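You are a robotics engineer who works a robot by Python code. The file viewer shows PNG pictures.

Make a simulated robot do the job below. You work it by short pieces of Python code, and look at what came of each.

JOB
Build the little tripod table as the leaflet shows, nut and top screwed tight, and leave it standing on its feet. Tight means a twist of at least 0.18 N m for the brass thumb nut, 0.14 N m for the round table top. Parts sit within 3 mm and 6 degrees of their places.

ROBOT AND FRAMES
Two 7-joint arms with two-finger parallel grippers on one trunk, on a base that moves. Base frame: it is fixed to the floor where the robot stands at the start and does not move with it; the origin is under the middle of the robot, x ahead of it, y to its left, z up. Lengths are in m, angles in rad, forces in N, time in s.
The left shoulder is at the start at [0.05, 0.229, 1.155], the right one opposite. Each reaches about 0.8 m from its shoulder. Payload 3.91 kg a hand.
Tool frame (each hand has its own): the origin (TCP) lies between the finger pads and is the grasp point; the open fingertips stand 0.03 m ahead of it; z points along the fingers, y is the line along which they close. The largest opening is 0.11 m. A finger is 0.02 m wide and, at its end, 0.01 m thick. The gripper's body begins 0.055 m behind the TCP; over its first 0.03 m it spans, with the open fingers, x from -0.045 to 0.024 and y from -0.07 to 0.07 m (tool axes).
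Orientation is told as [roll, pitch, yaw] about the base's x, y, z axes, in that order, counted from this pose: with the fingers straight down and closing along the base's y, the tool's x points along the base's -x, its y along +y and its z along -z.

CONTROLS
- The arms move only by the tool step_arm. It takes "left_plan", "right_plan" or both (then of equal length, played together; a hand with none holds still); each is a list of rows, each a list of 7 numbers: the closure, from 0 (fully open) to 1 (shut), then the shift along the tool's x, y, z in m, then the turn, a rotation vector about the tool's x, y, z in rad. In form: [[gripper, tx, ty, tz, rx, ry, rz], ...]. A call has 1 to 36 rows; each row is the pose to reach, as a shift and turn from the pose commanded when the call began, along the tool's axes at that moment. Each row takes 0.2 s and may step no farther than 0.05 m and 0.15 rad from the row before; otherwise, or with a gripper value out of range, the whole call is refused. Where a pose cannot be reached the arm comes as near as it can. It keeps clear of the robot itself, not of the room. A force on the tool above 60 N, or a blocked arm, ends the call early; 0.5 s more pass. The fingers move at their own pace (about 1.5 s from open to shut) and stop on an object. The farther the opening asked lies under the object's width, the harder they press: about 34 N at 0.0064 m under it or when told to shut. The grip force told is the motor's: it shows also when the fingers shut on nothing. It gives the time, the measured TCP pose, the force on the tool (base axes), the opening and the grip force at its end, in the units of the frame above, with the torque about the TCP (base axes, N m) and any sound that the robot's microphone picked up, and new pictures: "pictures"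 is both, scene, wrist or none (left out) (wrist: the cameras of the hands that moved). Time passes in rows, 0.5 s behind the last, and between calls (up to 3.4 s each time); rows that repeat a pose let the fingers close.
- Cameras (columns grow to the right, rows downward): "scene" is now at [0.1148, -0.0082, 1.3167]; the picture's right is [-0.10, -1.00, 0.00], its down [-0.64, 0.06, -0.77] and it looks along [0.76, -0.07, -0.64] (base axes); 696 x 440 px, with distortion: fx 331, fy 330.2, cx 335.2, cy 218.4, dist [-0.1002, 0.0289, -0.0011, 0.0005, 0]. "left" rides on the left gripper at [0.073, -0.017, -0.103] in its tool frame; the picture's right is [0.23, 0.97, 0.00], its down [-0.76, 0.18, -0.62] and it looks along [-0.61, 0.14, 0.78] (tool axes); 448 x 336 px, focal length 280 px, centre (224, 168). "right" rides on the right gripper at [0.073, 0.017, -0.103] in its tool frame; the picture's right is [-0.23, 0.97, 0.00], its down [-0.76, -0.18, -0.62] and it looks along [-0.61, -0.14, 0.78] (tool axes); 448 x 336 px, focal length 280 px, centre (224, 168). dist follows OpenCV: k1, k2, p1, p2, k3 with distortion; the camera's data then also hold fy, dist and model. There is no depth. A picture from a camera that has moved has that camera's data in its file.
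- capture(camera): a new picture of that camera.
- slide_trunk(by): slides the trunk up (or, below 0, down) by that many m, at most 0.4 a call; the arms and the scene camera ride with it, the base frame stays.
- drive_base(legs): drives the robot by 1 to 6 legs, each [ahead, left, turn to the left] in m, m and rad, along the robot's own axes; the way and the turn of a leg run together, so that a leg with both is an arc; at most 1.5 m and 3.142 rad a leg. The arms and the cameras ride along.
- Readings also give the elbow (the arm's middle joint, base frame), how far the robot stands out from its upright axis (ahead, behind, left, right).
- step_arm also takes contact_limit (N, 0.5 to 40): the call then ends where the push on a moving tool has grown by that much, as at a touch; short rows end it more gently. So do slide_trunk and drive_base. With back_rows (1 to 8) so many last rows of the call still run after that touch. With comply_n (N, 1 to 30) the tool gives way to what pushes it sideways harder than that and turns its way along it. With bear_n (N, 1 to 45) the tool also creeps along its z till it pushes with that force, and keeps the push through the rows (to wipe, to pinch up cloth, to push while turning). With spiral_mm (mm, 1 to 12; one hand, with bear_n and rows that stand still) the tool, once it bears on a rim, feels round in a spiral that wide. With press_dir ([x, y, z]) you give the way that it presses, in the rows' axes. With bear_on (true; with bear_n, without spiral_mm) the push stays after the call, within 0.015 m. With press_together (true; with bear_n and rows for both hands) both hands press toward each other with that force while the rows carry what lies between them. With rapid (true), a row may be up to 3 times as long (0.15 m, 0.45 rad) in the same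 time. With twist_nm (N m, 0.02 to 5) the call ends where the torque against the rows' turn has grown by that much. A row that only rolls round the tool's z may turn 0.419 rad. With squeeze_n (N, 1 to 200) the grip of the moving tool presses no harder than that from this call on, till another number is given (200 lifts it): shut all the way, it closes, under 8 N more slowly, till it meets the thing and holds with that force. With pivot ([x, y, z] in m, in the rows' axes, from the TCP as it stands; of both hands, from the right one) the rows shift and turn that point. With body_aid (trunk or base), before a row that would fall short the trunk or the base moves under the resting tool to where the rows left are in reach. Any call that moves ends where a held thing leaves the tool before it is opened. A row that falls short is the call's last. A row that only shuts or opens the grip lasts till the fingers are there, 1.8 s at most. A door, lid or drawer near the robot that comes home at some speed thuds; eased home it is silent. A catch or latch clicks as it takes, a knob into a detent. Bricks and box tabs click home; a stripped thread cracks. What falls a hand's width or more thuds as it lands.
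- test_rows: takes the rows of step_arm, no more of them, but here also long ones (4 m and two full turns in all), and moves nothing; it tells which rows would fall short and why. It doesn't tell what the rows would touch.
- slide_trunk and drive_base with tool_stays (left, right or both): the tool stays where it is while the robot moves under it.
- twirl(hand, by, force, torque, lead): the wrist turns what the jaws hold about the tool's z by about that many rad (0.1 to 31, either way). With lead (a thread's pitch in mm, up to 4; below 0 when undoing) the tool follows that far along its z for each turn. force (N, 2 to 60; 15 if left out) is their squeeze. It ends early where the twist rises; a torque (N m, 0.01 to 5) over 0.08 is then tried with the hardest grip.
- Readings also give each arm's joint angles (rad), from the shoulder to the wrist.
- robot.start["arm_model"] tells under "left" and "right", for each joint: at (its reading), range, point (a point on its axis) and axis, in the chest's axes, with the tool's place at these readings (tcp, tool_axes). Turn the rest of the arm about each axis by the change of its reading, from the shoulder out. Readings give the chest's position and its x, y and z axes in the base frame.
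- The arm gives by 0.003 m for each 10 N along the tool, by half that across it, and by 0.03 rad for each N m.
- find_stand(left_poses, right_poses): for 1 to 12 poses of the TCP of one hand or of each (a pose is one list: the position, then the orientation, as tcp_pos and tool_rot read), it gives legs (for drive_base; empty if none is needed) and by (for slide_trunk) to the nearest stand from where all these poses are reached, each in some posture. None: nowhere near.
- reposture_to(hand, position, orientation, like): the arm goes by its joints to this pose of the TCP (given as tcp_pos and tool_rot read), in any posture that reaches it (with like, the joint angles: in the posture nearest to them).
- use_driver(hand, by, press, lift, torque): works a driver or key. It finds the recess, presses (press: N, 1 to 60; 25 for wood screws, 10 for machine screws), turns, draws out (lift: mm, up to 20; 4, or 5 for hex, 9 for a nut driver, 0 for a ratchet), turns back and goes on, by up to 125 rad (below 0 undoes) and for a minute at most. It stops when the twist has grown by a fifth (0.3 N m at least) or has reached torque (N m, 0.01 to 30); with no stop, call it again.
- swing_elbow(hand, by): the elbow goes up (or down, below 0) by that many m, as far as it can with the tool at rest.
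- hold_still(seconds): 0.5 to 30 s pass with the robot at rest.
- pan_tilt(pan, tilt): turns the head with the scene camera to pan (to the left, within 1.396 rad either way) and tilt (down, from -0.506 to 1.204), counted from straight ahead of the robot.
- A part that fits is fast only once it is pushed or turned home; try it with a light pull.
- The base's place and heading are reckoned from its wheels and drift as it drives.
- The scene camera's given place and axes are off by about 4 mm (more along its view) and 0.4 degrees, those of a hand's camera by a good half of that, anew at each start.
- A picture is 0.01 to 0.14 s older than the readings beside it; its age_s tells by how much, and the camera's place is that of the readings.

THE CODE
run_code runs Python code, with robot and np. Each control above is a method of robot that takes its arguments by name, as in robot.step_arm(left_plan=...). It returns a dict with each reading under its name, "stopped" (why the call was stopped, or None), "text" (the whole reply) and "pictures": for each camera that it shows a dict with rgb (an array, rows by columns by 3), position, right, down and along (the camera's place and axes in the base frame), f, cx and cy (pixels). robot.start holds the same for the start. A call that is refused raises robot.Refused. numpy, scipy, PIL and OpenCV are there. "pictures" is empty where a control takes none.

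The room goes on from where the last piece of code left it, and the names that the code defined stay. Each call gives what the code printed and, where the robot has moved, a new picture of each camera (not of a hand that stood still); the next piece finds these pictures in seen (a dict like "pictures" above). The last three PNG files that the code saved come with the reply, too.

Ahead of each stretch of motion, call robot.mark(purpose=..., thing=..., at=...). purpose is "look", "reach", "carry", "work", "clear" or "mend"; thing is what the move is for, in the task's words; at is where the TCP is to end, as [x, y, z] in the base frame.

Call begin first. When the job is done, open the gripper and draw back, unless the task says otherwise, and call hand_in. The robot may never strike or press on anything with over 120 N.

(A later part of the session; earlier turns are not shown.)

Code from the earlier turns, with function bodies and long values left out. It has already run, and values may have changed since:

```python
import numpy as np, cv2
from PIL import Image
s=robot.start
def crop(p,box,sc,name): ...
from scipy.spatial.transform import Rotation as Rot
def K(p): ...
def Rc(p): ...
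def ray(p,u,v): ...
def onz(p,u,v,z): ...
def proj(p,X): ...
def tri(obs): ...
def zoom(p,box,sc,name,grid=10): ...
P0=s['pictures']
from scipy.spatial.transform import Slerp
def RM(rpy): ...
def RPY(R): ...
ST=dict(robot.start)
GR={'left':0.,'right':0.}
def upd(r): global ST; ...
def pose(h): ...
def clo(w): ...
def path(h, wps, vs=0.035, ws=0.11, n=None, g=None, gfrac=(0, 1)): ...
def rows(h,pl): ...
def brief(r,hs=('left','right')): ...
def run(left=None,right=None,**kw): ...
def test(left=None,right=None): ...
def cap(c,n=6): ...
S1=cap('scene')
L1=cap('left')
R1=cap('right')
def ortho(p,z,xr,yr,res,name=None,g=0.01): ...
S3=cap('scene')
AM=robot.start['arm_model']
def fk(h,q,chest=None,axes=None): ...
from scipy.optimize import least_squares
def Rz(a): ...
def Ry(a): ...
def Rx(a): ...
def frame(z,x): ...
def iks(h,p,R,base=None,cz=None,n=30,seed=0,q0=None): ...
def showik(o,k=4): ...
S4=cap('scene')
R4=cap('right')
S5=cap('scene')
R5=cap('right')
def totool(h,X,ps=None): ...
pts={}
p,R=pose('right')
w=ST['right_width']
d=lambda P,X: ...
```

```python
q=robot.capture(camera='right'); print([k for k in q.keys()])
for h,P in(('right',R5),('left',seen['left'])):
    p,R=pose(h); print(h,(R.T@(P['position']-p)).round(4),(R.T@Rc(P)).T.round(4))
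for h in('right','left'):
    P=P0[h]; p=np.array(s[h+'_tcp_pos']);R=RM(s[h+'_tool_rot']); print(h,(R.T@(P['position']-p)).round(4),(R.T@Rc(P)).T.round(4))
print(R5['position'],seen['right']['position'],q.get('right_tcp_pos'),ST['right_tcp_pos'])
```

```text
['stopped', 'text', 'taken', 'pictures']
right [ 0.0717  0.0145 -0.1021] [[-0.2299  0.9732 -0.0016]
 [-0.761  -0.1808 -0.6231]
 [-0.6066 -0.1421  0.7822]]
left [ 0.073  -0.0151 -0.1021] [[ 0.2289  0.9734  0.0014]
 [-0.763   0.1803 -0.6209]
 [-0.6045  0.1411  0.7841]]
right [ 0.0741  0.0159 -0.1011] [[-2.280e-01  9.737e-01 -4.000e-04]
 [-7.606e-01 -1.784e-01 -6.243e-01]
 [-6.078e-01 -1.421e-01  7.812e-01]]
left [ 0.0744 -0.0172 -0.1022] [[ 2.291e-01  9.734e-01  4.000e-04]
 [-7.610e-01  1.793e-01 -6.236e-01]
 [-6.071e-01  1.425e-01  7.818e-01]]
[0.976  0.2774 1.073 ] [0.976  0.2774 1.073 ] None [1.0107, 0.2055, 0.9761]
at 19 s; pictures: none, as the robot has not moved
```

```python
def mount(h):
    sg=1 if h=='right' else -1
    M=np.array([[-0.229*sg,0.9734,0],[-0.761,-0.179*sg,-0.6235],[-0.607,-0.1425*sg,0.7818]]).T
    M=Rot.from_matrix(M).as_matrix()
    return dict(position=np.array([0.073,0.0171*sg,-0.1026]),right=M[:,0],down=M[:,1],along=M[:,2],f=280.4,cx=224.,cy=168.)
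def corr(p,c,b=None):
    q=dict(p); R=Rot.from_matrix(Rc(p)).as_matrix(); pos=np.array(p['position'])+R@c[:3]; R=R@Rot.from_rotvec(c[3:6]).as_matrix()
    if b is not None:
        Z=Rz(b[2]); pos=Z@pos+np.array([b[0],b[1],0]); R=Z@R
    q.update(position=pos,right=R[:,0],down=R[:,1],along=R[:,2],cx=p['cx']-(0.5 if p['f']<300 else 0),cy=p['cy']-(0.5 if p['f']<300 else 0)); return q
PIC={'S1':(S1,'scene',0),'S3':(S3,'scene',0),'L0':(P0['left'],'left',0),'R0':(P0['right'],'right',0),'L1':(L1,'left',0),'R1':(R1,'right',0),'S4':(S4,'scene',1),'R4':(R4,'right',1),'S5':(S5,'scene',2),'R5':(R5,'right',2)}
OBS={'washer':[('S1',279.7,232.3),('L1',116.7,75),('S4',445.3,340.3),('R4',59,73.5),('R0',356.3,197)],
'matL':[('S1',189.8,249.6),('L1',230.8,82.7),('L0',233,110),('S4',340,355.5)],
'matR':[('S1',402,244.5),('R1',312.3,136.3),('R0',205.5,196)],
'l1toe':[('S1',384.6,216.2),('R1',326.8,171.5),('S4',562.5,326.5)],
'card':[('S1',192.7,195),('L1',227.2,177),('S4',320.7,277.3),('L0',228.3,211.5)],
'l3a':[('S4',462,255.3),('R4',248.3,63),('S1',320,167.5)],
'l2a':[('S4',473.3,281.2),('R4',197.6,88.7),('S1',321.2,187)],
'l1a':[('S4',483.3,313.3),('R4',139.8,112.5),('S1',319.3,210.4)],
'l2toe':[('S4',543.2,290),('R4',214.5,166.5),('S1',381,190.5)],
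'l3toe':[('S4',525.2,263.3),('R4',256,142.5),('S1',374.7,170.8)],
'leafTR':[('S1',145.5,96.5),('S4',307,173.3),('S5',366.8,190.3)],
'collar':[('S5',414.3,222.8),('R5',234.8,116.5),('S4',365,208)],
'flange':[('S5',425.3,223.2),('R5',239.3,145.2),('S4',374.5,208.3)]}
FING=[('right',.11,1,-1,116.5,133.5),('right',.11,-1,-1,131,160.5),('right',.11,1,1,329,87.5),('right',.11,-1,1,329.3,123.5),
('right',.0498,1,-1,169,122.3),('right',.0498,-1,-1,180.3,151.5),('right',.0498,1,1,267.7,101.3),
('left',.1098,1,-1,108.7,78.7),('left',.1098,-1,-1,109.5,114),('left',.1098,1,1,327.3,125.8),('left',.1098,-1,1,312.3,153.5)]
TOBS=[]
def BA(verbose=True):
    global CAL,LM,FP,DR
    names=list(OBS); cams=['scene','left','right']; ns=max(v[2] for v in PIC.values()); pk=list(PIC)
    X0=np.array([tri([(PIC[k][0],u,v) for k,u,v in OBS[n]])[0] for n in names]).ravel()
    x0=np.r_[np.zeros(18),np.zeros(3*ns),[0.01,0,0.03],np.zeros(6*len(pk)),X0]
    def un(x):
        i=18+3*ns
        return {c:x[6*j:6*j+6] for j,c in enumerate(cams)},np.r_[np.zeros(3),x[18:i]].reshape(-1,3),x[i:i+3],x[i+3:i+3+6*len(pk)].reshape(-1,6),x[i+3+6*len(pk):].reshape(-1,3)
    def res(x,pr=False):
        cal,dr,fp,nz,X=un(x); r=[]
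        Pc={k:corr(PIC[k][0],cal[PIC[k][1]]+nz[j],dr[PIC[k][2]]) for j,k in enumerate(pk)}
        for n,Xi in zip(names,X):
            for k,u,v in OBS[n]:
                e=proj(Pc[k],Xi)[0]-[u,v]; r+=list(e/0.6)
                if pr and np.abs(e).max()>1: print('  res',n,k,e.round(1))
        Mc={h:corr(mount(h),cal[h]) for h in('left','right')}
        for h,w,sx,sy,u,v in FING:
            e=proj(Mc[h],[sx*fp[0],sy*(w/2+fp[1]),fp[2]])[0]-[u,v]; r+=list(e/0.6)
            if pr and np.abs(e).max()>1: print('  fing',h,w,sx,sy,e.round(1))
        r+=list(cal['scene']/[.003,.003,.005,.005,.005,.005])
        for h in('left','right'): r+=list(cal[h]/[.002,.002,.003,.0035,.0035,.0035])
        r+=list((np.diff(dr,axis=0)/[.004,.004,.006]).ravel())+list((fp-[.01,0,.03])/[.001,.001,.0015])+list((nz/[.0007,.0007,.0007,.001,.001,.001]).ravel())
        return np.array(r)
    so=least_squares(res,x0,loss='soft_l1',f_scale=2,x_scale=0.003); CAL,DR,FP,_,X=un(so.x); LM=dict(zip(names,X)); res(so.x,verbose)
    if verbose:
        print('cost',so.cost); [print(c,CAL[c].round(4)) for c in cams]; print('drift',DR.round(4),'finger',FP.round(4)); [print(n,LM[n].round(4)) for n in names]
BA()
```

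```text
fing right 0.11 -1 1 [-0.1 -1.1]
cost 12.980125991777994
scene [ 0.0009 -0.0007  0.0067  0.0054  0.0049 -0.0008]
left [ 0.0015  0.0013  0.0031 -0.0014  0.0012  0.0018]
right [ 0.0011 -0.0021 -0.0002  0.0007  0.0017 -0.0024]
drift [[ 0.      0.      0.    ]
 [ 0.0007 -0.0021  0.0026]
 [ 0.0003 -0.0024  0.0045]] finger [0.0096 0.0012 0.0289]
washer [0.6225 0.0508 0.8655]
matL [0.5968 0.2286 0.8569]
matR [ 0.5738 -0.1897  0.8559]
l1toe [ 0.647  -0.1693  0.8706]
card [0.8053 0.2736 0.8434]
l3a [ 0.8533 -0.0452  0.8726]
l2a [ 0.7662 -0.0426  0.872 ]
l1a [ 0.6786 -0.0329  0.8716]
l2toe [ 0.7412 -0.1808  0.8706]
l3toe [ 0.8279 -0.183   0.871 ]
leafTR [0.7677 0.2893 1.1046]
collar [1.0638 0.1652 0.8727]
flange [1.0607 0.1377 0.8753]
at 19 s; pictures: none, as the robot has not moved
```

```python
def cc(p,c): return corr(p,CAL[c])
def MC(h): return corr(mount(h),CAL[h])
def capc(c,n=6): return cc(cap(c,n),c)
s5,r5=cc(S5,'scene'),cc(R5,'right')
for nm,a,b in[('flange in',(425.3,223.2),(239.3,145.2)),('collar',(414.3,222.8),(234.8,116.5)),('shaft start',(390,221),(224.7,47)),('bulb',(379,220),(217.5,0))]:
    X,e=tri([(s5,*a),(r5,*b)]); pts[nm]=X; print(nm,X.round(4),e,totool('right',X).round(4))
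for uv,z in[((239.3,145.2),.875),((234.8,116.5),.8737),((224.7,47),.871),((217.5,0),.8695)]: print(onz(r5,*uv,z).round(4))
print(onz(r5,308,60,.843))
```

```text
flange in [1.061  0.1353 0.8752] [0.0003, 0.0003] [-0.07   -0.0025  0.1128]
collar [1.0642 0.163  0.8724] [0.0004, 0.0004] [-0.0423 -0.0009  0.1168]
shaft start [1.0683 0.2232 0.8718] [0.0034, 0.0034] [0.0179 0.0026 0.119 ]
bulb [1.0721 0.2527 0.8695] [0.0026, 0.0026] [0.0474 0.005  0.1228]
[1.0613 0.1347 0.875 ]
[1.0638 0.1633 0.8737]
[1.0696 0.2195 0.871 ]
[1.0725 0.2501 0.8695]
[1.17045879 0.16868427 0.843     ]
at 19 s; pictures: none, as the robot has not moved
```

```python
CMD={}
def meas(h): return np.array(ST[h+'_tcp_pos'],float),RM(ST[h+'_tool_rot'])
def sync(*hs):
    for h in hs or('left','right'): CMD[h]=meas(h)
def pose(h): return CMD[h][0].copy(),CMD[h][1].copy()
sync()
def run(left=None,right=None,free=True,**kw):
    a={}
    if left is not None: a['left_plan']=rows('left',left)
    if right is not None: a['right_plan']=rows('right',right)
    r=upd(robot.step_arm(**a,**kw))
    for h,pl in(('left',left),('right',right)):
        if pl is not None:
            GR[h]=pl[-1][0]; m,Rm=meas(h); e=m-pl[-1][1]; er=Rot.from_matrix(Rm@pl[-1][2].T).as_rotvec()
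            print('  err',h,(e*1000).round(1),er.round(3))
            if r['stopped'] or 'bear_n' in kw or 'comply_n' in kw or np.linalg.norm(e)>0.005 or np.linalg.norm(er)>0.03: sync(h)
            else: CMD[h]=(pl[-1][1]+(0.3*e if free else 0),Rot.from_rotvec((0.3 if free else 0)*er).as_matrix()@pl[-1][2])
    brief(r,[h for h,pl in(('left',left),('right',right)) if pl is not None]); return r
def stay(pl,g,n=1): return pl+[(g,pl[-1][1],pl[-1][2])]*n
ax=np.array([0.096,0.994,-0.047]); ax/=np.linalg.norm(ax)
t=0.45; zt=np.array([np.sin(t),-0.1*np.sin(t),-np.cos(t)]); zt-=ax*(zt@ax); Rg=frame(zt,ax)
C=np.array([1.0671,0.200,0.872]); G=C-Rg[:,2]*0.015
pl=path('right',[(G-Rg[:,2]*0.045,Rg),(G,Rg)],vs=0.014,g=clo(0.036),gfrac=(0,0.5))
pl=stay(pl,1.0,1)
test(right=pl)
robot.mark(purpose='reach',thing='column',at=list(map(float,G)))
r=run(right=pl)
```

```text
every row is in reach
  err right [-2.9 -0.4 -0.6] [ 0.007  0.003 -0.002]
t 21.1 stopped: None
  right [1.0577, 0.2009, 0.8849] [0.449, -0.04, -1.669] F [0.5, -0.2, 2.5] T [0.0, -0.1, 0.01] w 0.0241 gf 33.7 q [1.403, 1.031, -1.702, 0.691, -1.744, 0.995, -0.857]
  > right joints allow a turn about the tool's z of: [3.84, -2.094]
at 21 s; pictures: scene, right
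```

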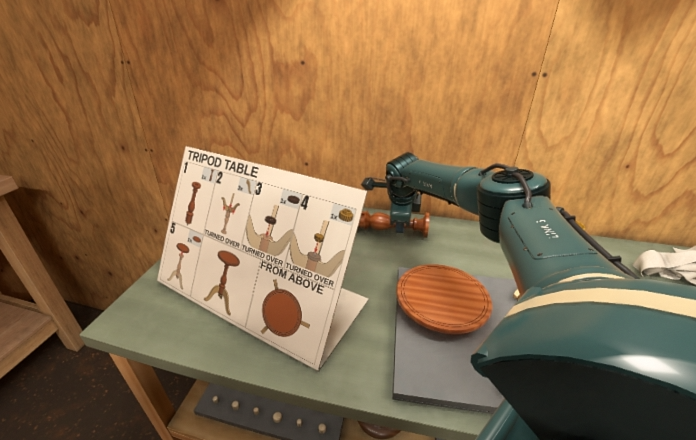

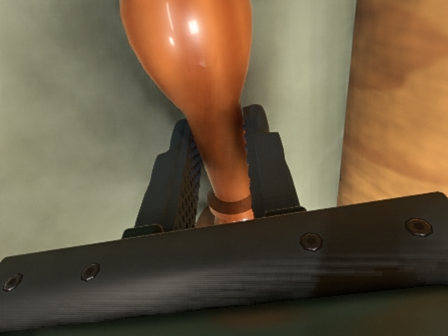

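```python
RH=cap('right')
r4=corr(R4,CAL['right'],DR[1]); s4=corr(S4,CAL['scene'],DR[1]); s1=cc(S1,'scene')
im=ortho(r4,0.871,(0.69,0.87),(-0.2,0.01),0.00018,'a.png')
print('edge',onz(s1,20,260,.843),onz(s1,680,271,.843),onz(s4,300,374,.843))
print('top',tri([(s1,246,181.5),(cc(L1,'left'),157.3,170),(s4,387.7,269.5)]))
```

```text
edge [0.60958126 0.59126712 0.843     ] [ 0.45144535 -0.74050244  0.843     ] [0.5695387 0.2921294 0.843    ]
top (array([0.78158759, 0.13257041, 0.88865781]), [0.0005, 0.0008, 0.001])
at 21 s; pictures: a.png
```

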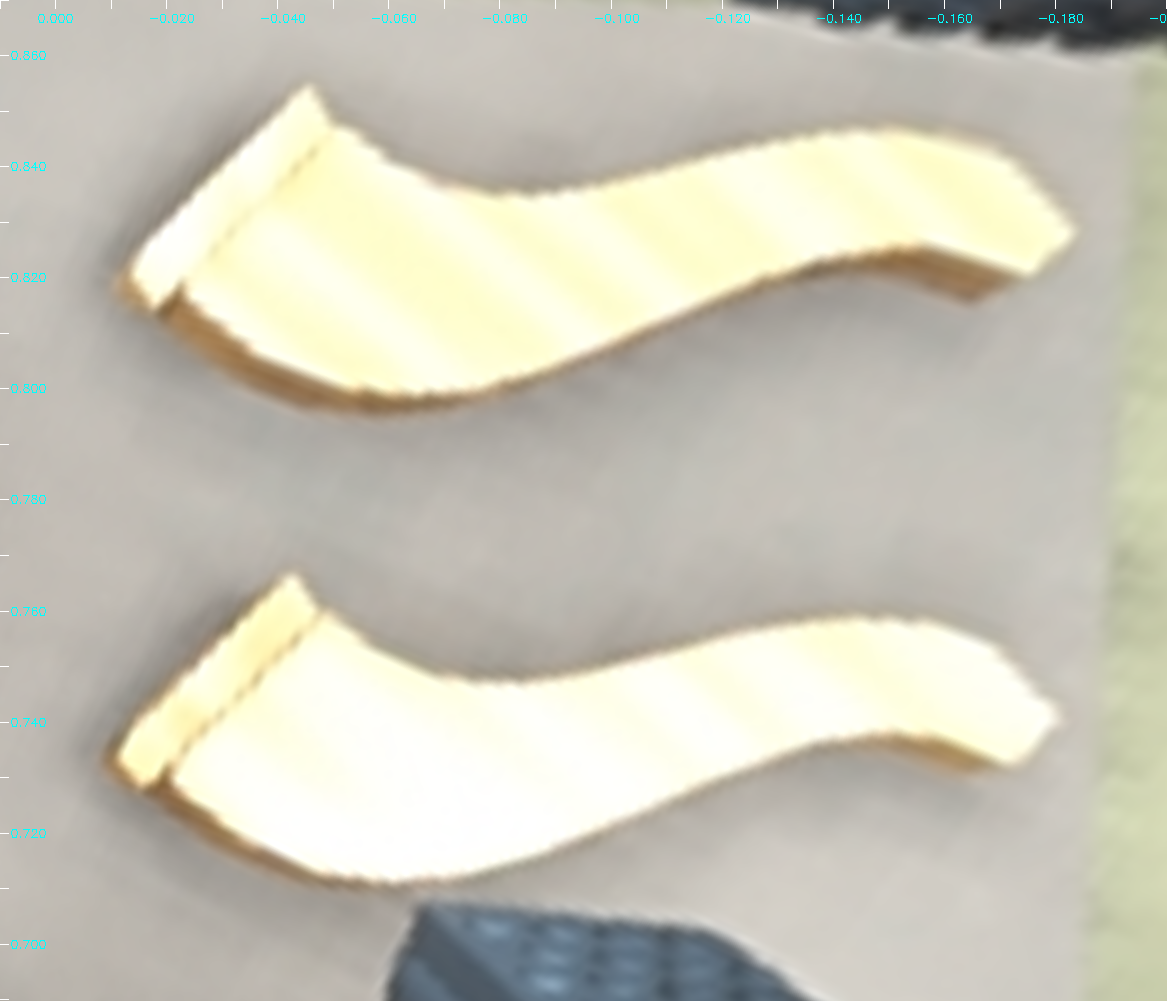

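```python
def azv(a): return np.array([np.cos(a),np.sin(a),0])
ZZ=np.array([0,0,1.]); ZB=0.843
def holdR(W,a,h=0.072): R=frame(azv(a),ZZ); return np.array([W[0],W[1],ZB+h])-R[:,2]*0.015,R
def insL(W,a,up=0):
    n=azv(a); rr=azv(a-np.pi/2); R=frame(n,0.7*ZZ+0.714*rr); return np.array([W[0],W[1],ZB+0.204+up])+rr*0.06-n*0.023,R
def best(h,p,R,base,cz,q0,n=1):
    # best margin on the same wrist branch as q0
    C=np.array([base[0],base[1],cz]);A=Rz(base[2]); rg=np.array(AM[h]['range']); mid=rg.mean(1); hw=(rg[:,1]-rg[:,0])/2
    def f(q):
        a,Rr,_=fk(h,q,C,A); return np.r_[(a-p)*100,20*Rot.from_matrix(Rr@R.T).as_rotvec(),0.3*((q-mid)/hw)**3]
    s_=least_squares(f,np.clip(q0,rg[:,0]+.03,rg[:,1]-.03),bounds=(rg[:,0]+.01,rg[:,1]-.01),max_nfev=40)
    a,Rr,pts=fk(h,s_.x,C,A); ok=np.linalg.norm(a-p)<0.002 and Rot.from_matrix(Rr@R.T).magnitude()<0.015
    return (float(np.min(np.r_[s_.x-rg[:,0],rg[:,1]-s_.x])) if ok else -1),s_.x,pts[3]
def rep(nm,h,pr,base,cz,q0):
    m,q,e=best(h,*pr,base,cz,q0); print('  %-8s m %.2f'%(nm,m),q.round(2),'el',e.round(2)); return q
qR=np.array(ST['right_joint angles']); qL=np.array(ST['left_joint angles'])
D=np.pi/180
for base,W,a0 in[([0.165,-0.15,-0.35],(0.66,-0.33),-15),([0.165,-0.15,-0.35],(0.70,-0.33),-15),([0.16,-0.22,-0.2],(0.68,-0.33),-10)]:
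    cz=1.156; print(base,W,a0)
    q=qR
    for a in(120,90,60,30,0): q=rep('R%d'%a,'right',holdR(W,(a0+a)*D),base,cz,q)
    q=np.array([1.5,0.6,-1.5,1.3,-1.4,1.7,0.])
    for x,y in((0.817,-0.077),(0.643,-0.064)): q=rep('pick','left',(np.array([x,y,0.887]),RM([0,0,np.pi/2])),base,cz,q)
    q=rep('ins up','left',insL(W,(a0-71)*D,0.06),base,cz,q); q=rep('ins','left',insL(W,(a0-71)*D),base,cz,q)
    q=rep('nut','left',(np.array([*W,1.09]),RM([0,0,np.pi/2])),base,cz,q)
```

```text
[0.165, -0.15, -0.35] (0.66, -0.33) -15
  R120     m -1.00 [ 1.17 -0.02 -1.37  0.14 -0.44  1.9  -1.97] el [ 0.41 -0.46  1.04]
  R90      m 0.79 [ 0.86  0.39 -1.01  1.03 -0.61  1.16 -1.73] el [ 0.31 -0.56  0.97]
  R60      m 0.87 [ 0.48  0.47 -0.75  1.57 -1.03  0.49 -1.44] el [ 0.22 -0.55  0.91]
  R30      m 0.38 [ 0.05 -0.02 -0.35  1.81 -2.39  0.39 -0.72] el [ 0.17 -0.38  0.85]
  R0       m -1.00 [-0.13 -0.39 -0.26  1.74 -2.85  0.04 -0.71] el [ 0.16 -0.26  0.87]
  pick     m 0.61 [ 1.47  0.63 -1.67  1.06 -1.56  1.4  -0.79] el [0.59 0.12 1.13]
  pick     m 0.57 [ 1.44  0.99 -1.67  1.94 -1.71  1.4  -0.25] el [0.55 0.22 1.13]
  ins up   m 0.43 [ 0.76  0.63 -0.78  2.08 -1.88  0.48 -0.95] el [0.53 0.14 0.98]
  ins      m 0.49 [ 0.72  0.69 -0.92  2.02 -1.75  0.3  -1.17] el [0.52 0.16 0.98]
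  nut      m 0.42 [ 1.95  0.09 -1.79  1.09 -1.15  1.59 -0.26] el [ 0.57 -0.04  1.27]
[0.165, -0.15, -0.35] (0.7, -0.33) -15
  R120     m -1.00 [ 1.2  -0.03 -1.34  0.13 -0.46  1.81 -1.95] el [ 0.42 -0.45  1.05]
  R90      m 0.65 [ 0.99  0.25 -1.1   0.71 -0.52  1.27 -1.82] el [ 0.36 -0.53  1.  ]
  R60      m 0.79 [ 0.59  0.39 -0.78  1.39 -0.96  0.52 -1.51] el [ 0.26 -0.54  0.92]
  R30      m 0.37 [ 0.18 -0.03 -0.37  1.66 -2.38  0.35 -0.7 ] el [ 0.21 -0.39  0.85]
  R0       m -1.00 [ 0.01 -0.39 -0.23  1.59 -2.85  0.02 -0.68] el [ 0.2  -0.28  0.87]
  pick     m 0.61 [ 1.47  0.63 -1.67  1.06 -1.56  1.4  -0.79] el [0.59 0.12 1.13]
  pick     m 0.57 [ 1.44  0.99 -1.67  1.94 -1.71  1.4  -0.25] el [0.55 0.22 1.13]
  ins up   m 0.58 [ 1.1   0.78 -1.15  1.94 -1.4   0.2  -1.24] el [0.56 0.17 1.06]
  ins      m 0.63 [ 0.8   0.69 -0.95  1.89 -1.35  0.3  -1.52] el [0.53 0.16 0.99]
  nut      m 0.37 [ 1.9   0.03 -1.79  0.86 -1.19  1.64 -0.41] el [ 0.56 -0.06  1.25]
[0.16, -0.22, -0.2] (0.68, -0.33) -10
  R120     m -1.00 [ 1.17 -0.   -1.34  0.14 -0.44  1.88 -1.97] el [ 0.45 -0.49  1.04]
  R90      m 0.81 [ 0.81  0.41 -0.95  1.08 -0.65  1.1  -1.71] el [ 0.36 -0.6   0.96]
  R60      m 0.88 [ 0.47  0.48 -0.75  1.59 -1.06  0.41 -1.41] el [ 0.27 -0.61  0.91]
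  R30      m 0.31 [ 0.02 -0.09 -0.31  1.81 -2.47  0.39 -0.72] el [ 0.2  -0.43  0.85]
  R0       m 0.48 [ 0.25  0.08 -0.86  1.72 -1.12 -0.9  -1.9 ] el [ 0.25 -0.48  0.86]
  pick     m 0.60 [ 1.47  0.49 -1.66  0.85 -1.55  1.41 -1.01] el [0.56 0.06 1.13]
  pick     m 0.61 [ 1.45  0.95 -1.68  1.84 -1.69  1.4  -0.46] el [0.49 0.19 1.13]
  ins up   m 0.49 [ 1.09  0.78 -1.16  2.02 -1.48  0.21 -1.16] el [0.5  0.15 1.05]
  ins      m 0.55 [ 0.8   0.71 -1.    1.97 -1.37  0.28 -1.49] el [0.47 0.14 0.99]
  nut      m 0.41 [ 1.94  0.06 -1.79  1.04 -1.16  1.6  -0.43] el [ 0.54 -0.06  1.26]
at 21 s; pictures: none, as the robot has not moved
```

```python
def hyp(pr,base,dz=0):
    b=ST['robot x, y, heading']; T=Rz(b[2]-base[2]); p=T@(np.array(pr[0])-[base[0],base[1],0])+[b[0],b[1],-dz]; return (p,T@pr[1])
def tseq(h,prs,g=None):
    g=GR[h] if g is None else g
    return test(**{h:[(g,p,R) for p,R in prs]})
lift=(np.array([1.0,0.17,0.98]),Rg)
carry=(np.array([0.80,-0.03,1.06]),frame(azv(60*D),ZZ))
for base,W,a0,dz in[([0.165,-0.16,-0.3],(0.63,-0.31),-15,-0.04),([0.165,-0.16,-0.3],(0.63,-0.31),-25,0),([0.16,-0.22,-0.3],(0.63,-0.31),-15,0)]:
    print(base,W,a0,dz)
    for order in([120,90,60,30,0,30,60,90,120,90,60,30,0],[30,0,30,60,90,120,90,60,30,0,30,60,90,120]):
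        seq=[lift,carry,hyp(holdR(W,(a0+order[0])*D,0.2),base,dz)]+[hyp(holdR(W,(a0+a)*D),base,dz) for a in order]
        try: tseq('right',seq)
        except robot.Refused as e: print('ref',e)
```

```text
[0.165, -0.16, -0.3] (0.63, -0.31) -15 -0.04
every row is in reach
right hand would fall short: row 3, 4, 5, 6 (row 3: joint 4 at its end (1 is at the shoulder); short by 0.368 m and 0.209 rad; another posture of the arm reaches the last pose; with body_aid the robot looks for a place from which the rows are in reach)
[0.165, -0.16, -0.3] (0.63, -0.31) -25 0
right hand would fall short: row 7 (row 7: the arm would meet the robot's body; short by 0.001 m and 0.07 rad; another posture of the arm reaches the last pose; with body_aid the robot looks for a place from which the rows are in reach)
right hand would fall short: row 3, 4, 5, 6, 7, 8 (row 3: joint 4 at its end (1 is at the shoulder); short by 0.384 m and 0.105 rad; another posture of the arm reaches the last pose; with body_aid the robot looks for a place from which the rows are in reach)
[0.16, -0.22, -0.3] (0.63, -0.31) -15 0
right hand would fall short: row 8 (row 8: the arm would meet the robot's body; short by 0.008 m and 0.559 rad; another posture of the arm reaches the last pose; with body_aid the robot looks for a place from which the rows are in reach)
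right hand would fall short: row 3, 4, 5, 6, 7, 8, 9, 10, 11, 12, 13, 14, 15, 16, 17 (row 3: joint 4 at its end (1 is at the shoulder); short by 0.428 m and 0.227 rad; another posture of the arm reaches the last pose; with body_aid the robot looks for a place from which the rows are in reach)
at 21 s; pictures: scene
```

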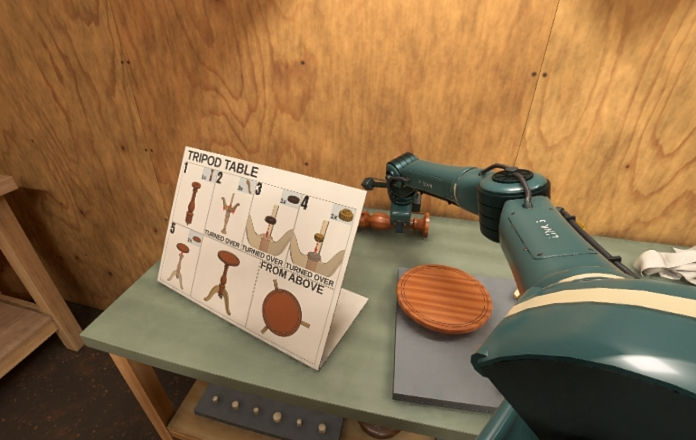

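```python
Rup=frame(azv(95*D),ZZ); Rmid=Slerp([0,1],Rot.from_matrix([Rg,Rup]))(0.45).as_matrix()
pl=path('right',[([1.045,0.195,0.93],Rg),([0.96,0.09,1.01],Rmid),([0.84,-0.04,1.04],Rup)],vs=0.028,ws=0.11)
print(len(pl)); tr=test(right=pl)
def leg_to(a,b):
    th=b[2]-a[2]; d=Rz(-(a[2]+th/2))[:2,:2]@(np.array(b[:2])-np.array(a[:2])); k=1 if abs(th)<1e-6 else (th/2)/np.sin(th/2)
    return [float(d[0]*k),float(d[1]*k),float(th)]
b0=ST['robot x, y, heading']; bm=[0.155,0.05,0.27]; b1=[0.165,-0.16,-0.3]
print(leg_to(b0,bm),leg_to(bm,b1))
if 'every row' in tr['text']:
    robot.mark(purpose='carry',thing='column',at=[0.634,-0.324,0.915])
    r=run(right=pl); print(r['right_elbow'],r['stands out'])
```

```text
19
every row is in reach
[-0.14693976968511907, -0.14963870533699689, -0.574] [0.013328459546425463, -0.212694055693174, -0.5700000000000001]
  err right [ 0.2 -0.6 -0.9] [0.004 0.002 0.   ]
t 25.4 stopped: None
  right [0.8402, -0.0406, 1.0391] [-2.692, 1.566, 2.108] F [-0.2, -0.4, -1.9] T [-0.01, -0.02, -0.02] w 0.0242 gf 33.9 q [2.009, 1.847, -2.295, 0.623, 0.056, 2.004, -1.862]
  > right joints allow a turn about the tool's z of: [4.887, -1.222]
[0.5899, -0.1086, 1.1132] [0.546, 0.295, 0.445, 0.863]
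at 25 s; pictures: scene, right
```

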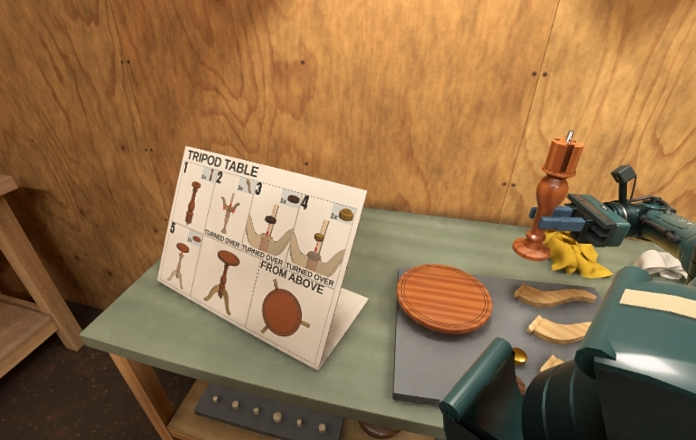

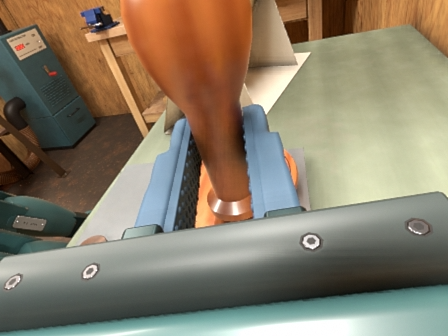

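```python
b0=ST['robot x, y, heading']; bm=[0.14,0.16,0.48]
robot.mark(purpose='carry',thing='column',at=[0.634,-0.324,0.915])
r=upd(robot.drive_base(legs=[leg_to(b0,bm)])); brief(r,['right']); print(r['robot x, y, heading'])
if not r['stopped']:
    r=upd(robot.drive_base(legs=[leg_to(r['robot x, y, heading'],b1)],tool_stays='right')); brief(r); print(r['robot x, y, heading'],r['chest position'],r['right_elbow'])
r=upd(robot.pan_tilt(pan=0.05,tilt=0.68)); sync()
```

```text
t 27.2 stopped: None
  right [0.6327, -0.3406, 1.0394] [-2.714, 1.565, 1.723] F [-0.2, -0.5, -2.0] T [0.0, 0.01, 0.02] w 0.0242 gf 34.2 q [2.009, 1.845, -2.293, 0.621, 0.058, 2.004, -1.862]
[0.1401, 0.1595, 0.482]
t 34.3 stopped: None
  left [0.6941, -0.1258, 1.1988] [-0.001, -0.001, -0.305] F [0.2, 0.1, 0.3] T [0.0, -0.02, -0.02] w 0.1098 gf 0.0 q [2.124, 0.569, -1.696, 1.323, -1.157, 1.852, -2.358]
  right [0.6313, -0.3386, 1.0387] [-2.922, 1.564, 1.505] F [0.0, -0.4, -1.7] T [-0.02, 0.03, 0.01] w 0.0242 gf 33.8 q [1.665, 0.651, -2.105, 1.51, 0.552, 0.887, -2.199]
[0.1659, -0.1572, -0.304] [0.1619, -0.1592, 1.1576] [0.3316, -0.6295, 1.1721]
at 36 s; pictures: scene, right, left
```

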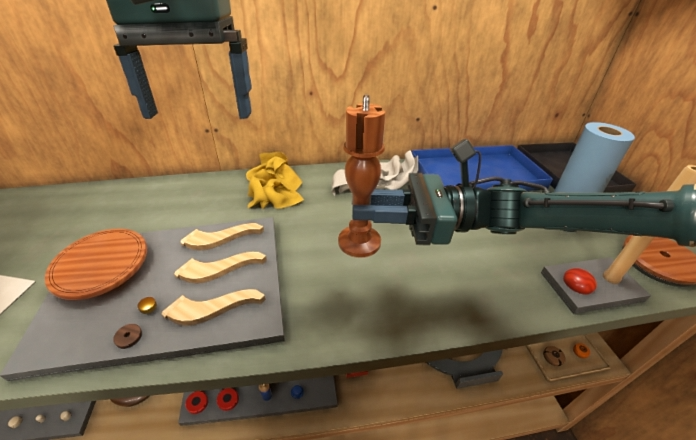

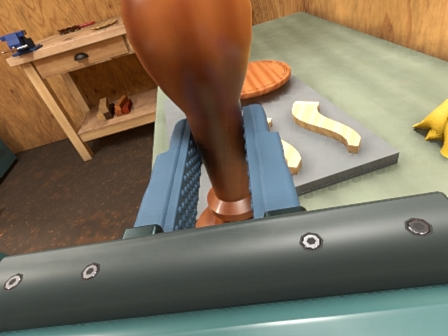

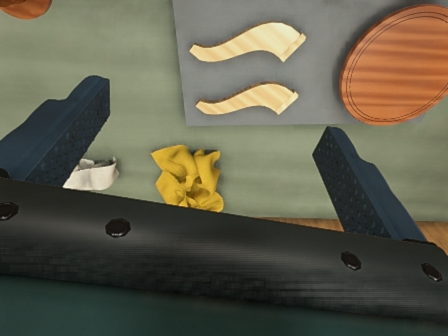

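```python
S6=cap('scene'); L6=cap('left'); R6=cap('right'); PR6=pose('right')
zoom(S6,(325,85,425,265),7,'a.png')
zoom(S6,(0,210,300,390),4,'b.png')
zoom(L6,(170,0,448,140),5,'c.png')
print(S6['position'],PR6)
```

```text
[ 0.2734 -0.1882  1.3209] (array([ 0.6312, -0.3383,  1.0389]), array([[-3.10565739e-04,  9.59833428e-01,  2.80570300e-01],
       [-4.78624312e-03, -2.80568526e-01,  9.59822064e-01],
       [ 9.99988498e-01, -1.04478982e-03,  4.68113112e-03]]))
at 36 s; pictures: a.png, b.png, c.png
```

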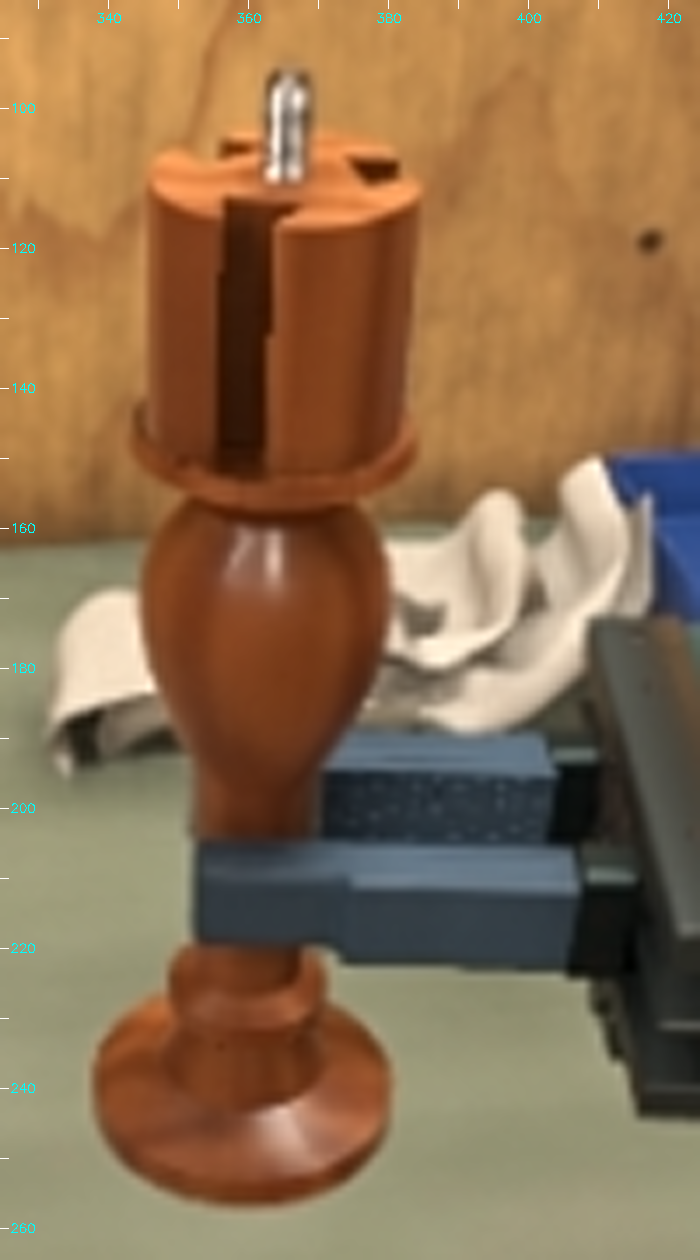

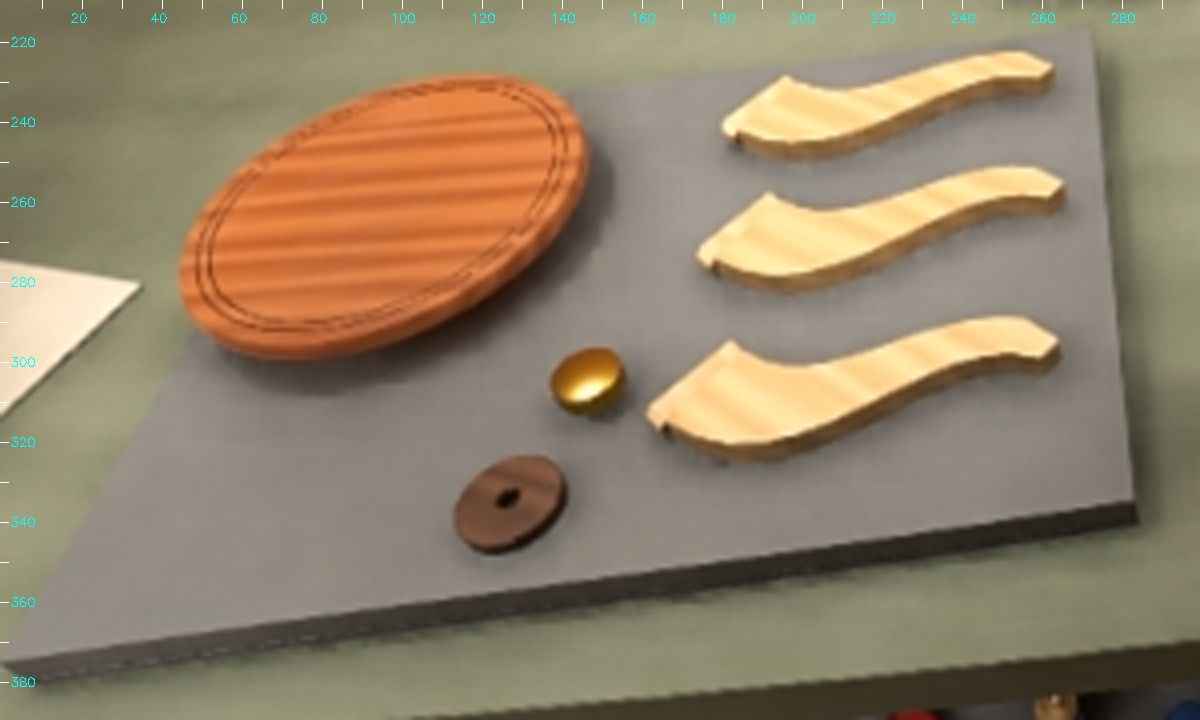

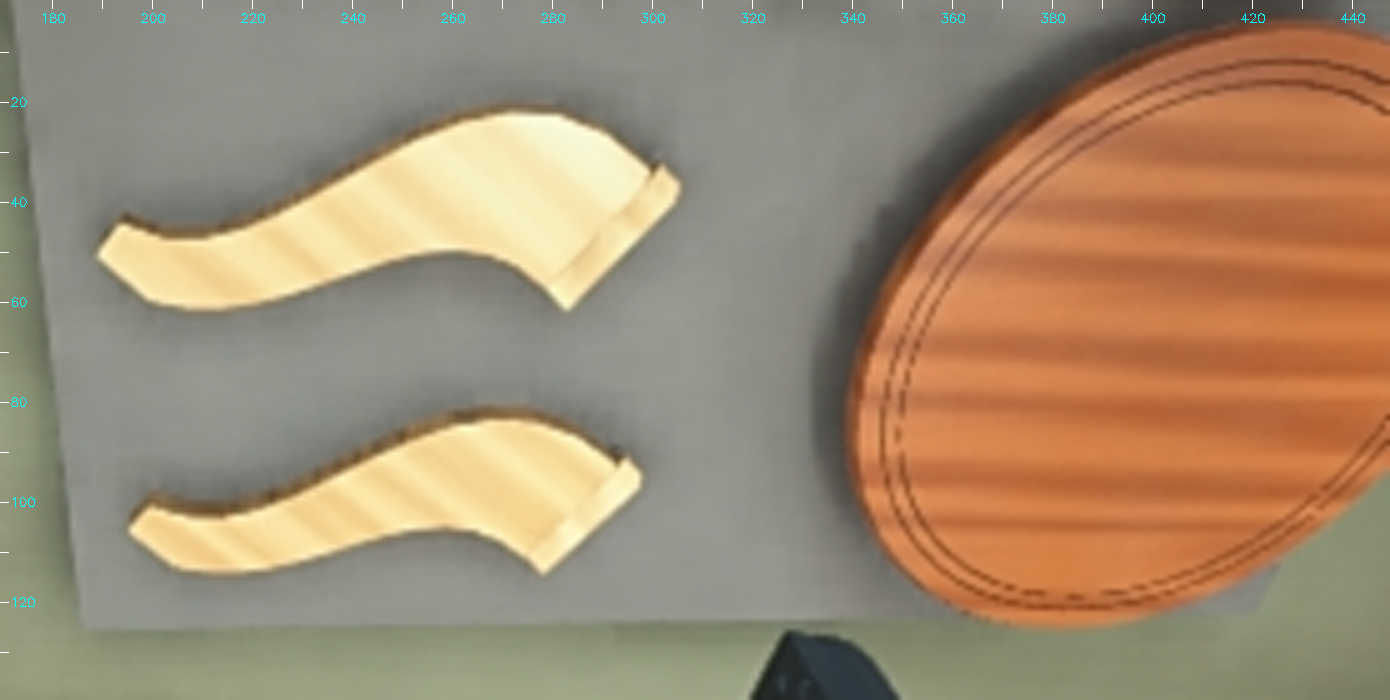

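```python
PIC.update({'S6':(S6,'scene',3),'L6':(L6,'left',3)})
for n,u,v in[('washer',126.3,334),('matL',.5,375.3),('matR',283,334.5),('l1toe',264,295.3),('l2toe',265.5,256),('l3toe',263,226.5),('l1a',182,294.3),('l2a',191.5,257.3),('l3a',195.8,228.3),('card',34.8,281)]: OBS[n].append(('S6',u,v))
for n,u,v in[('l2a',283,62),('l3a',278.3,114.6),('l2toe',188.5,50.5),('l3toe',194.8,105.5)]: OBS[n].append(('L6',u,v))
BA()
def overlay(p,box,sc,curves,name):
    im=zoom(p,box,sc,name).copy()
    for c in curves:
        col=(0,255,0)
        if isinstance(c,tuple): c,col=c
        uv=(proj(p,c)-box[:2]+0.5)*sc
        if len(uv)==1: cv2.circle(im,tuple(uv[0].round().astype(int)),3,col,-1)
        else: cv2.polylines(im,[(uv*8).round().astype(np.int32)],False,col,1,cv2.LINE_AA,3)
    Image.fromarray(im).save(name)
def circ(c,R,r,n=48):
    # R: columns 0,1 span the plane
    a=np.linspace(0,2*np.pi,n+1); return np.array(c)+r*(np.outer(np.cos(a),R[:,0])+np.outer(np.sin(a),R[:,1]))
def box3(p,R,lo,hi):
    c=np.array([[x,y,z] for x in(lo[0],hi[0]) for y in(lo[1],hi[1]) for z in(lo[2],hi[2])]); o=[0,1,3,2,0,4,5,1,5,7,3,7,6,2,6,4]
    return p+c[o]@R.T
s6=cc(S6,'scene'); p,R=PR6; Rp=R[:,[1,2,0]]
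cur=[circ(p+R@[h,0,0.016],Rp,r) for h,r in[(-0.072,.033),(-0.066,.033),(0.136,.0225),(0.09,.0225),(0.152,.003),(0.136,.003)]]
cur+=[(box3(p,R,[-.01,-.023,-.05],[.01,-.013,.029]),(255,0,255))]
overlay(s6,(325,85,425,265),7,cur,'a.png')
```

```text
fing right 0.11 -1 1 [-0.1 -1.2]
cost 17.440169976850378
scene [ 0.0013 -0.001   0.0079  0.0054  0.0053 -0.0006]
left [ 0.0014  0.0013  0.0033 -0.0003  0.0017  0.0019]
right [ 0.0009 -0.0022 -0.0001  0.0006  0.0025 -0.0021]
drift [[ 0.      0.      0.    ]
 [-0.0001 -0.0023  0.0029]
 [-0.0004 -0.0032  0.005 ]
 [-0.0005 -0.0051  0.0033]] finger [0.0096 0.0012 0.029 ]
washer [0.622  0.0508 0.8662]
matL [0.5968 0.2282 0.8566]
matR [ 0.5737 -0.1894  0.8561]
l1toe [ 0.6464 -0.169   0.8711]
card [0.8048 0.2732 0.8432]
l3a [ 0.8527 -0.0449  0.8734]
l2a [ 0.7656 -0.0423  0.873 ]
l1a [ 0.678  -0.0326  0.8727]
l2toe [ 0.7403 -0.1807  0.8708]
l3toe [ 0.8277 -0.1833  0.8709]
leafTR [0.7676 0.2886 1.1043]
collar [1.063  0.1649 0.8728]
flange [1.06   0.1374 0.8754]
at 36 s; pictures: a.png
```

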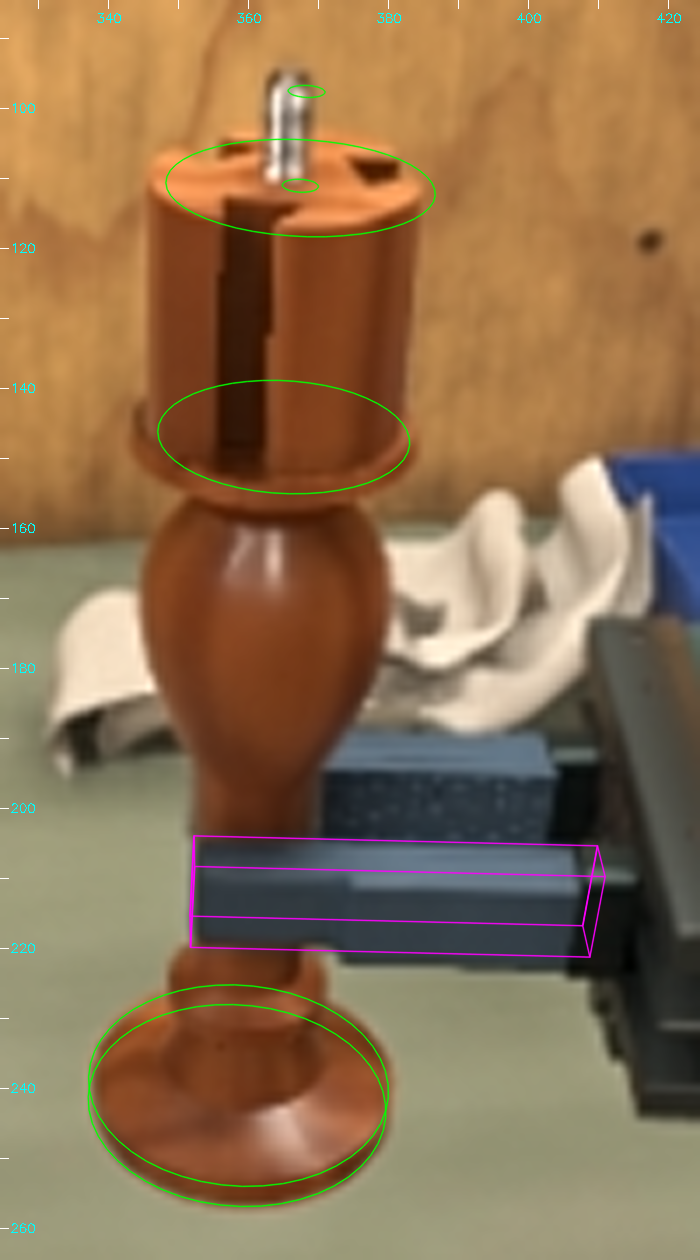

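```python
S6b=cap('scene',16); s6=cc(S6b,'scene')
p,R=PR6; hc=p+R@[0.137,0,0.0185]; print(hc)
im=ortho(s6,hc[2],(hc[0]-.035,hc[0]+.035),(hc[1]-.035,hc[1]+.035),0.0001)
def o2p(X,xr,yr,res): return np.stack([(yr[1]-np.atleast_2d(X)[:,1])/res,(xr[1]-np.atleast_2d(X)[:,0])/res],1)
def slotpoly(c,a,rin=0.0135,rout=0.0228,win=0.007,wout=0.0042):
    r=azv(a);n=azv(a+np.pi/2); return np.array([c+r*rout+n*wout,c+r*rin+n*win,c+r*rin-n*win,c+r*rout-n*wout])
azR=np.arctan2(R[1,2],R[0,2]); print(azR/D)
xr=(hc[0]-.035,hc[0]+.035);yr=(hc[1]-.035,hc[1]+.035)
im2=im.copy()
for c in[circ(hc,np.eye(3),.0228)]+[slotpoly(hc,azR+(75+120*k)*D) for k in range(3)]:
    cv2.polylines(im2,[o2p(c,xr,yr,.0001).round().astype(np.int32)],False,(0,255,0),1,cv2.LINE_AA)
Image.fromarray(np.hstack([im,im2])).save('a.png')
zoom(s6,(340,90,390,160),16,'b.png');
```

```text
[ 0.636348   -0.32119901  1.17598503]
73.70557157054162
at 36 s; pictures: a.png, b.png
```

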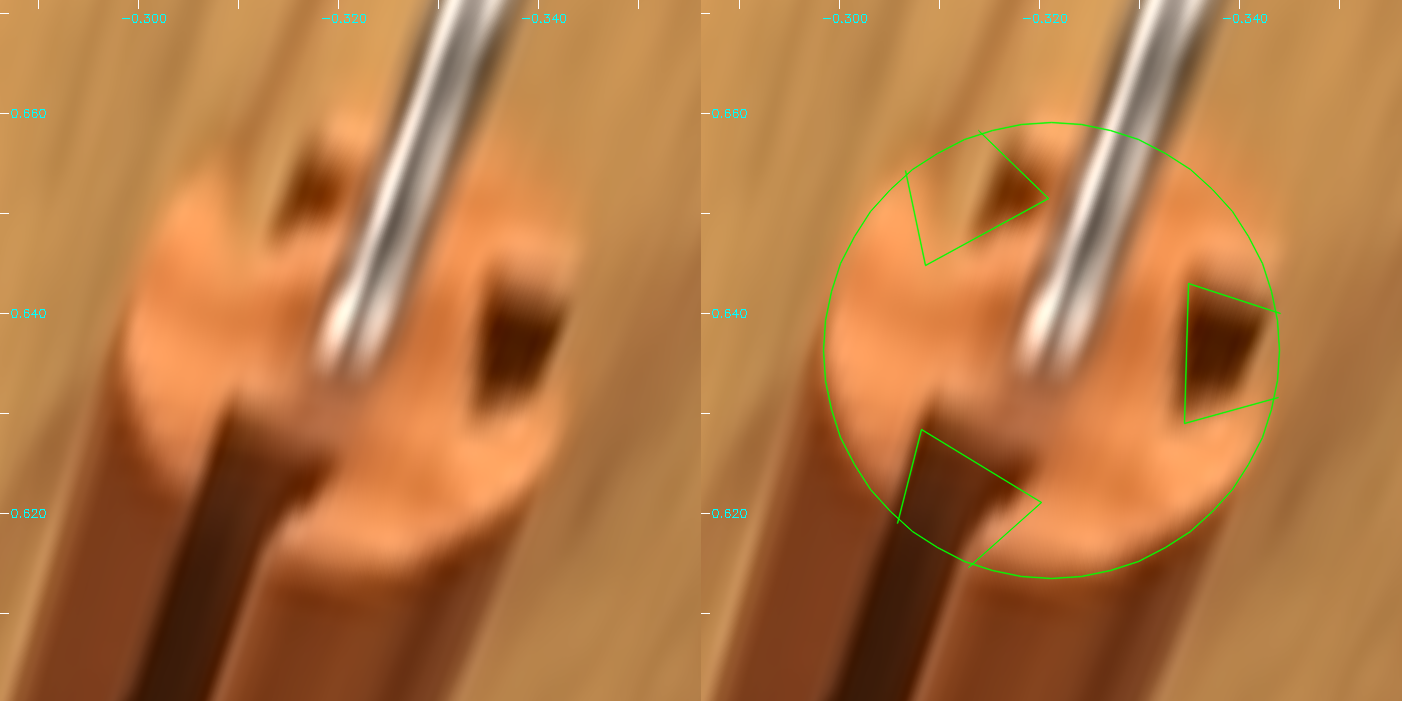

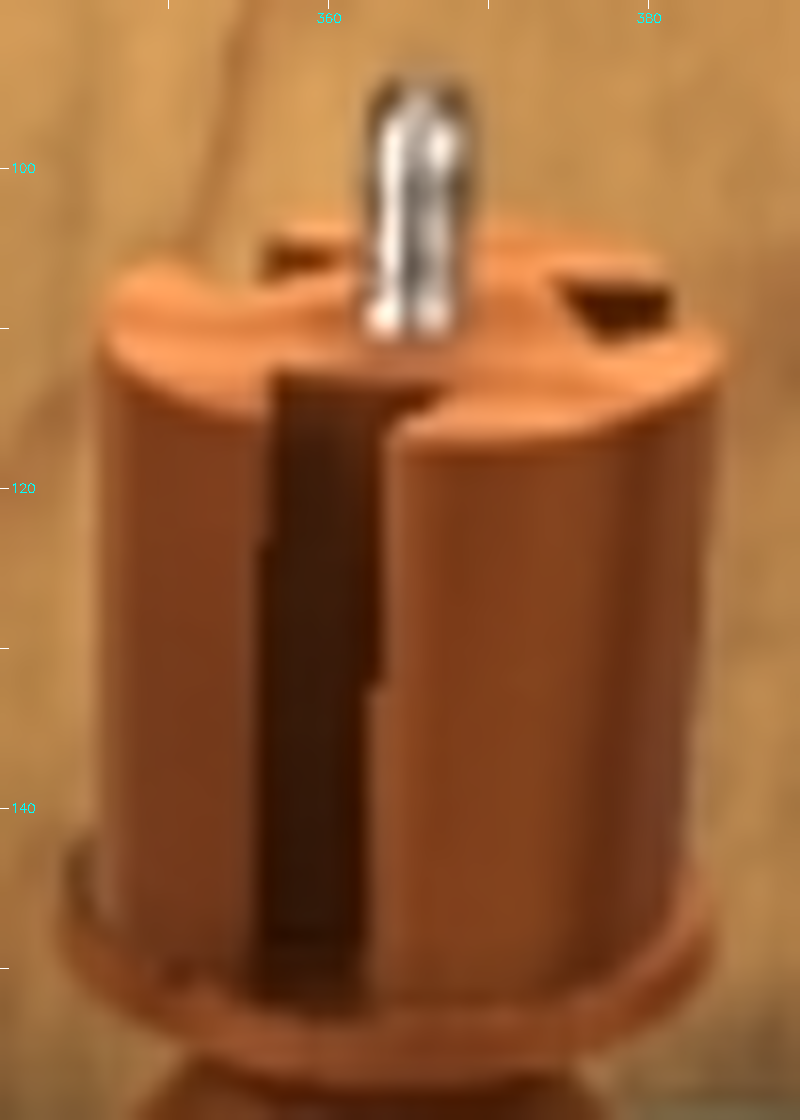

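```python
l6=cc(L6,'left'); r6=cc(R6,'right')
def cur(X,k=3): return Rz(-DR[k][2])@(np.array(X)-[DR[k][0],DR[k][1],0])
for n in LM: print(n,cur(LM[n]).round(4))
xr=(0.69,0.79);yr=(-0.19,0.01);res=0.00015
im=ortho(l6,0.8715,xr,yr,res,'a.png')
zoom(r6,(235,50,410,185),7,'b.png')
ortho(s6,0.8715,(0.59,0.87),(-0.2,0.1),0.0003,'c.png');
```

```text
washer [0.6227 0.0539 0.8662]
matL [0.5981 0.2314 0.8566]
matR [ 0.5736 -0.1862  0.8561]
l1toe [ 0.6464 -0.166   0.8711]
card [0.8062 0.2757 0.8432]
l3a [ 0.8531 -0.0426  0.8734]
l2a [ 0.766  -0.0397  0.873 ]
l1a [ 0.6785 -0.0297  0.8727]
l2toe [ 0.7402 -0.1781  0.8708]
l3toe [ 0.8276 -0.181   0.8709]
leafTR [0.769  0.2912 1.1043]
collar [1.0641 0.1665 0.8728]
flange [1.0609 0.139  0.8754]
at 36 s; pictures: a.png, b.png, c.png
```

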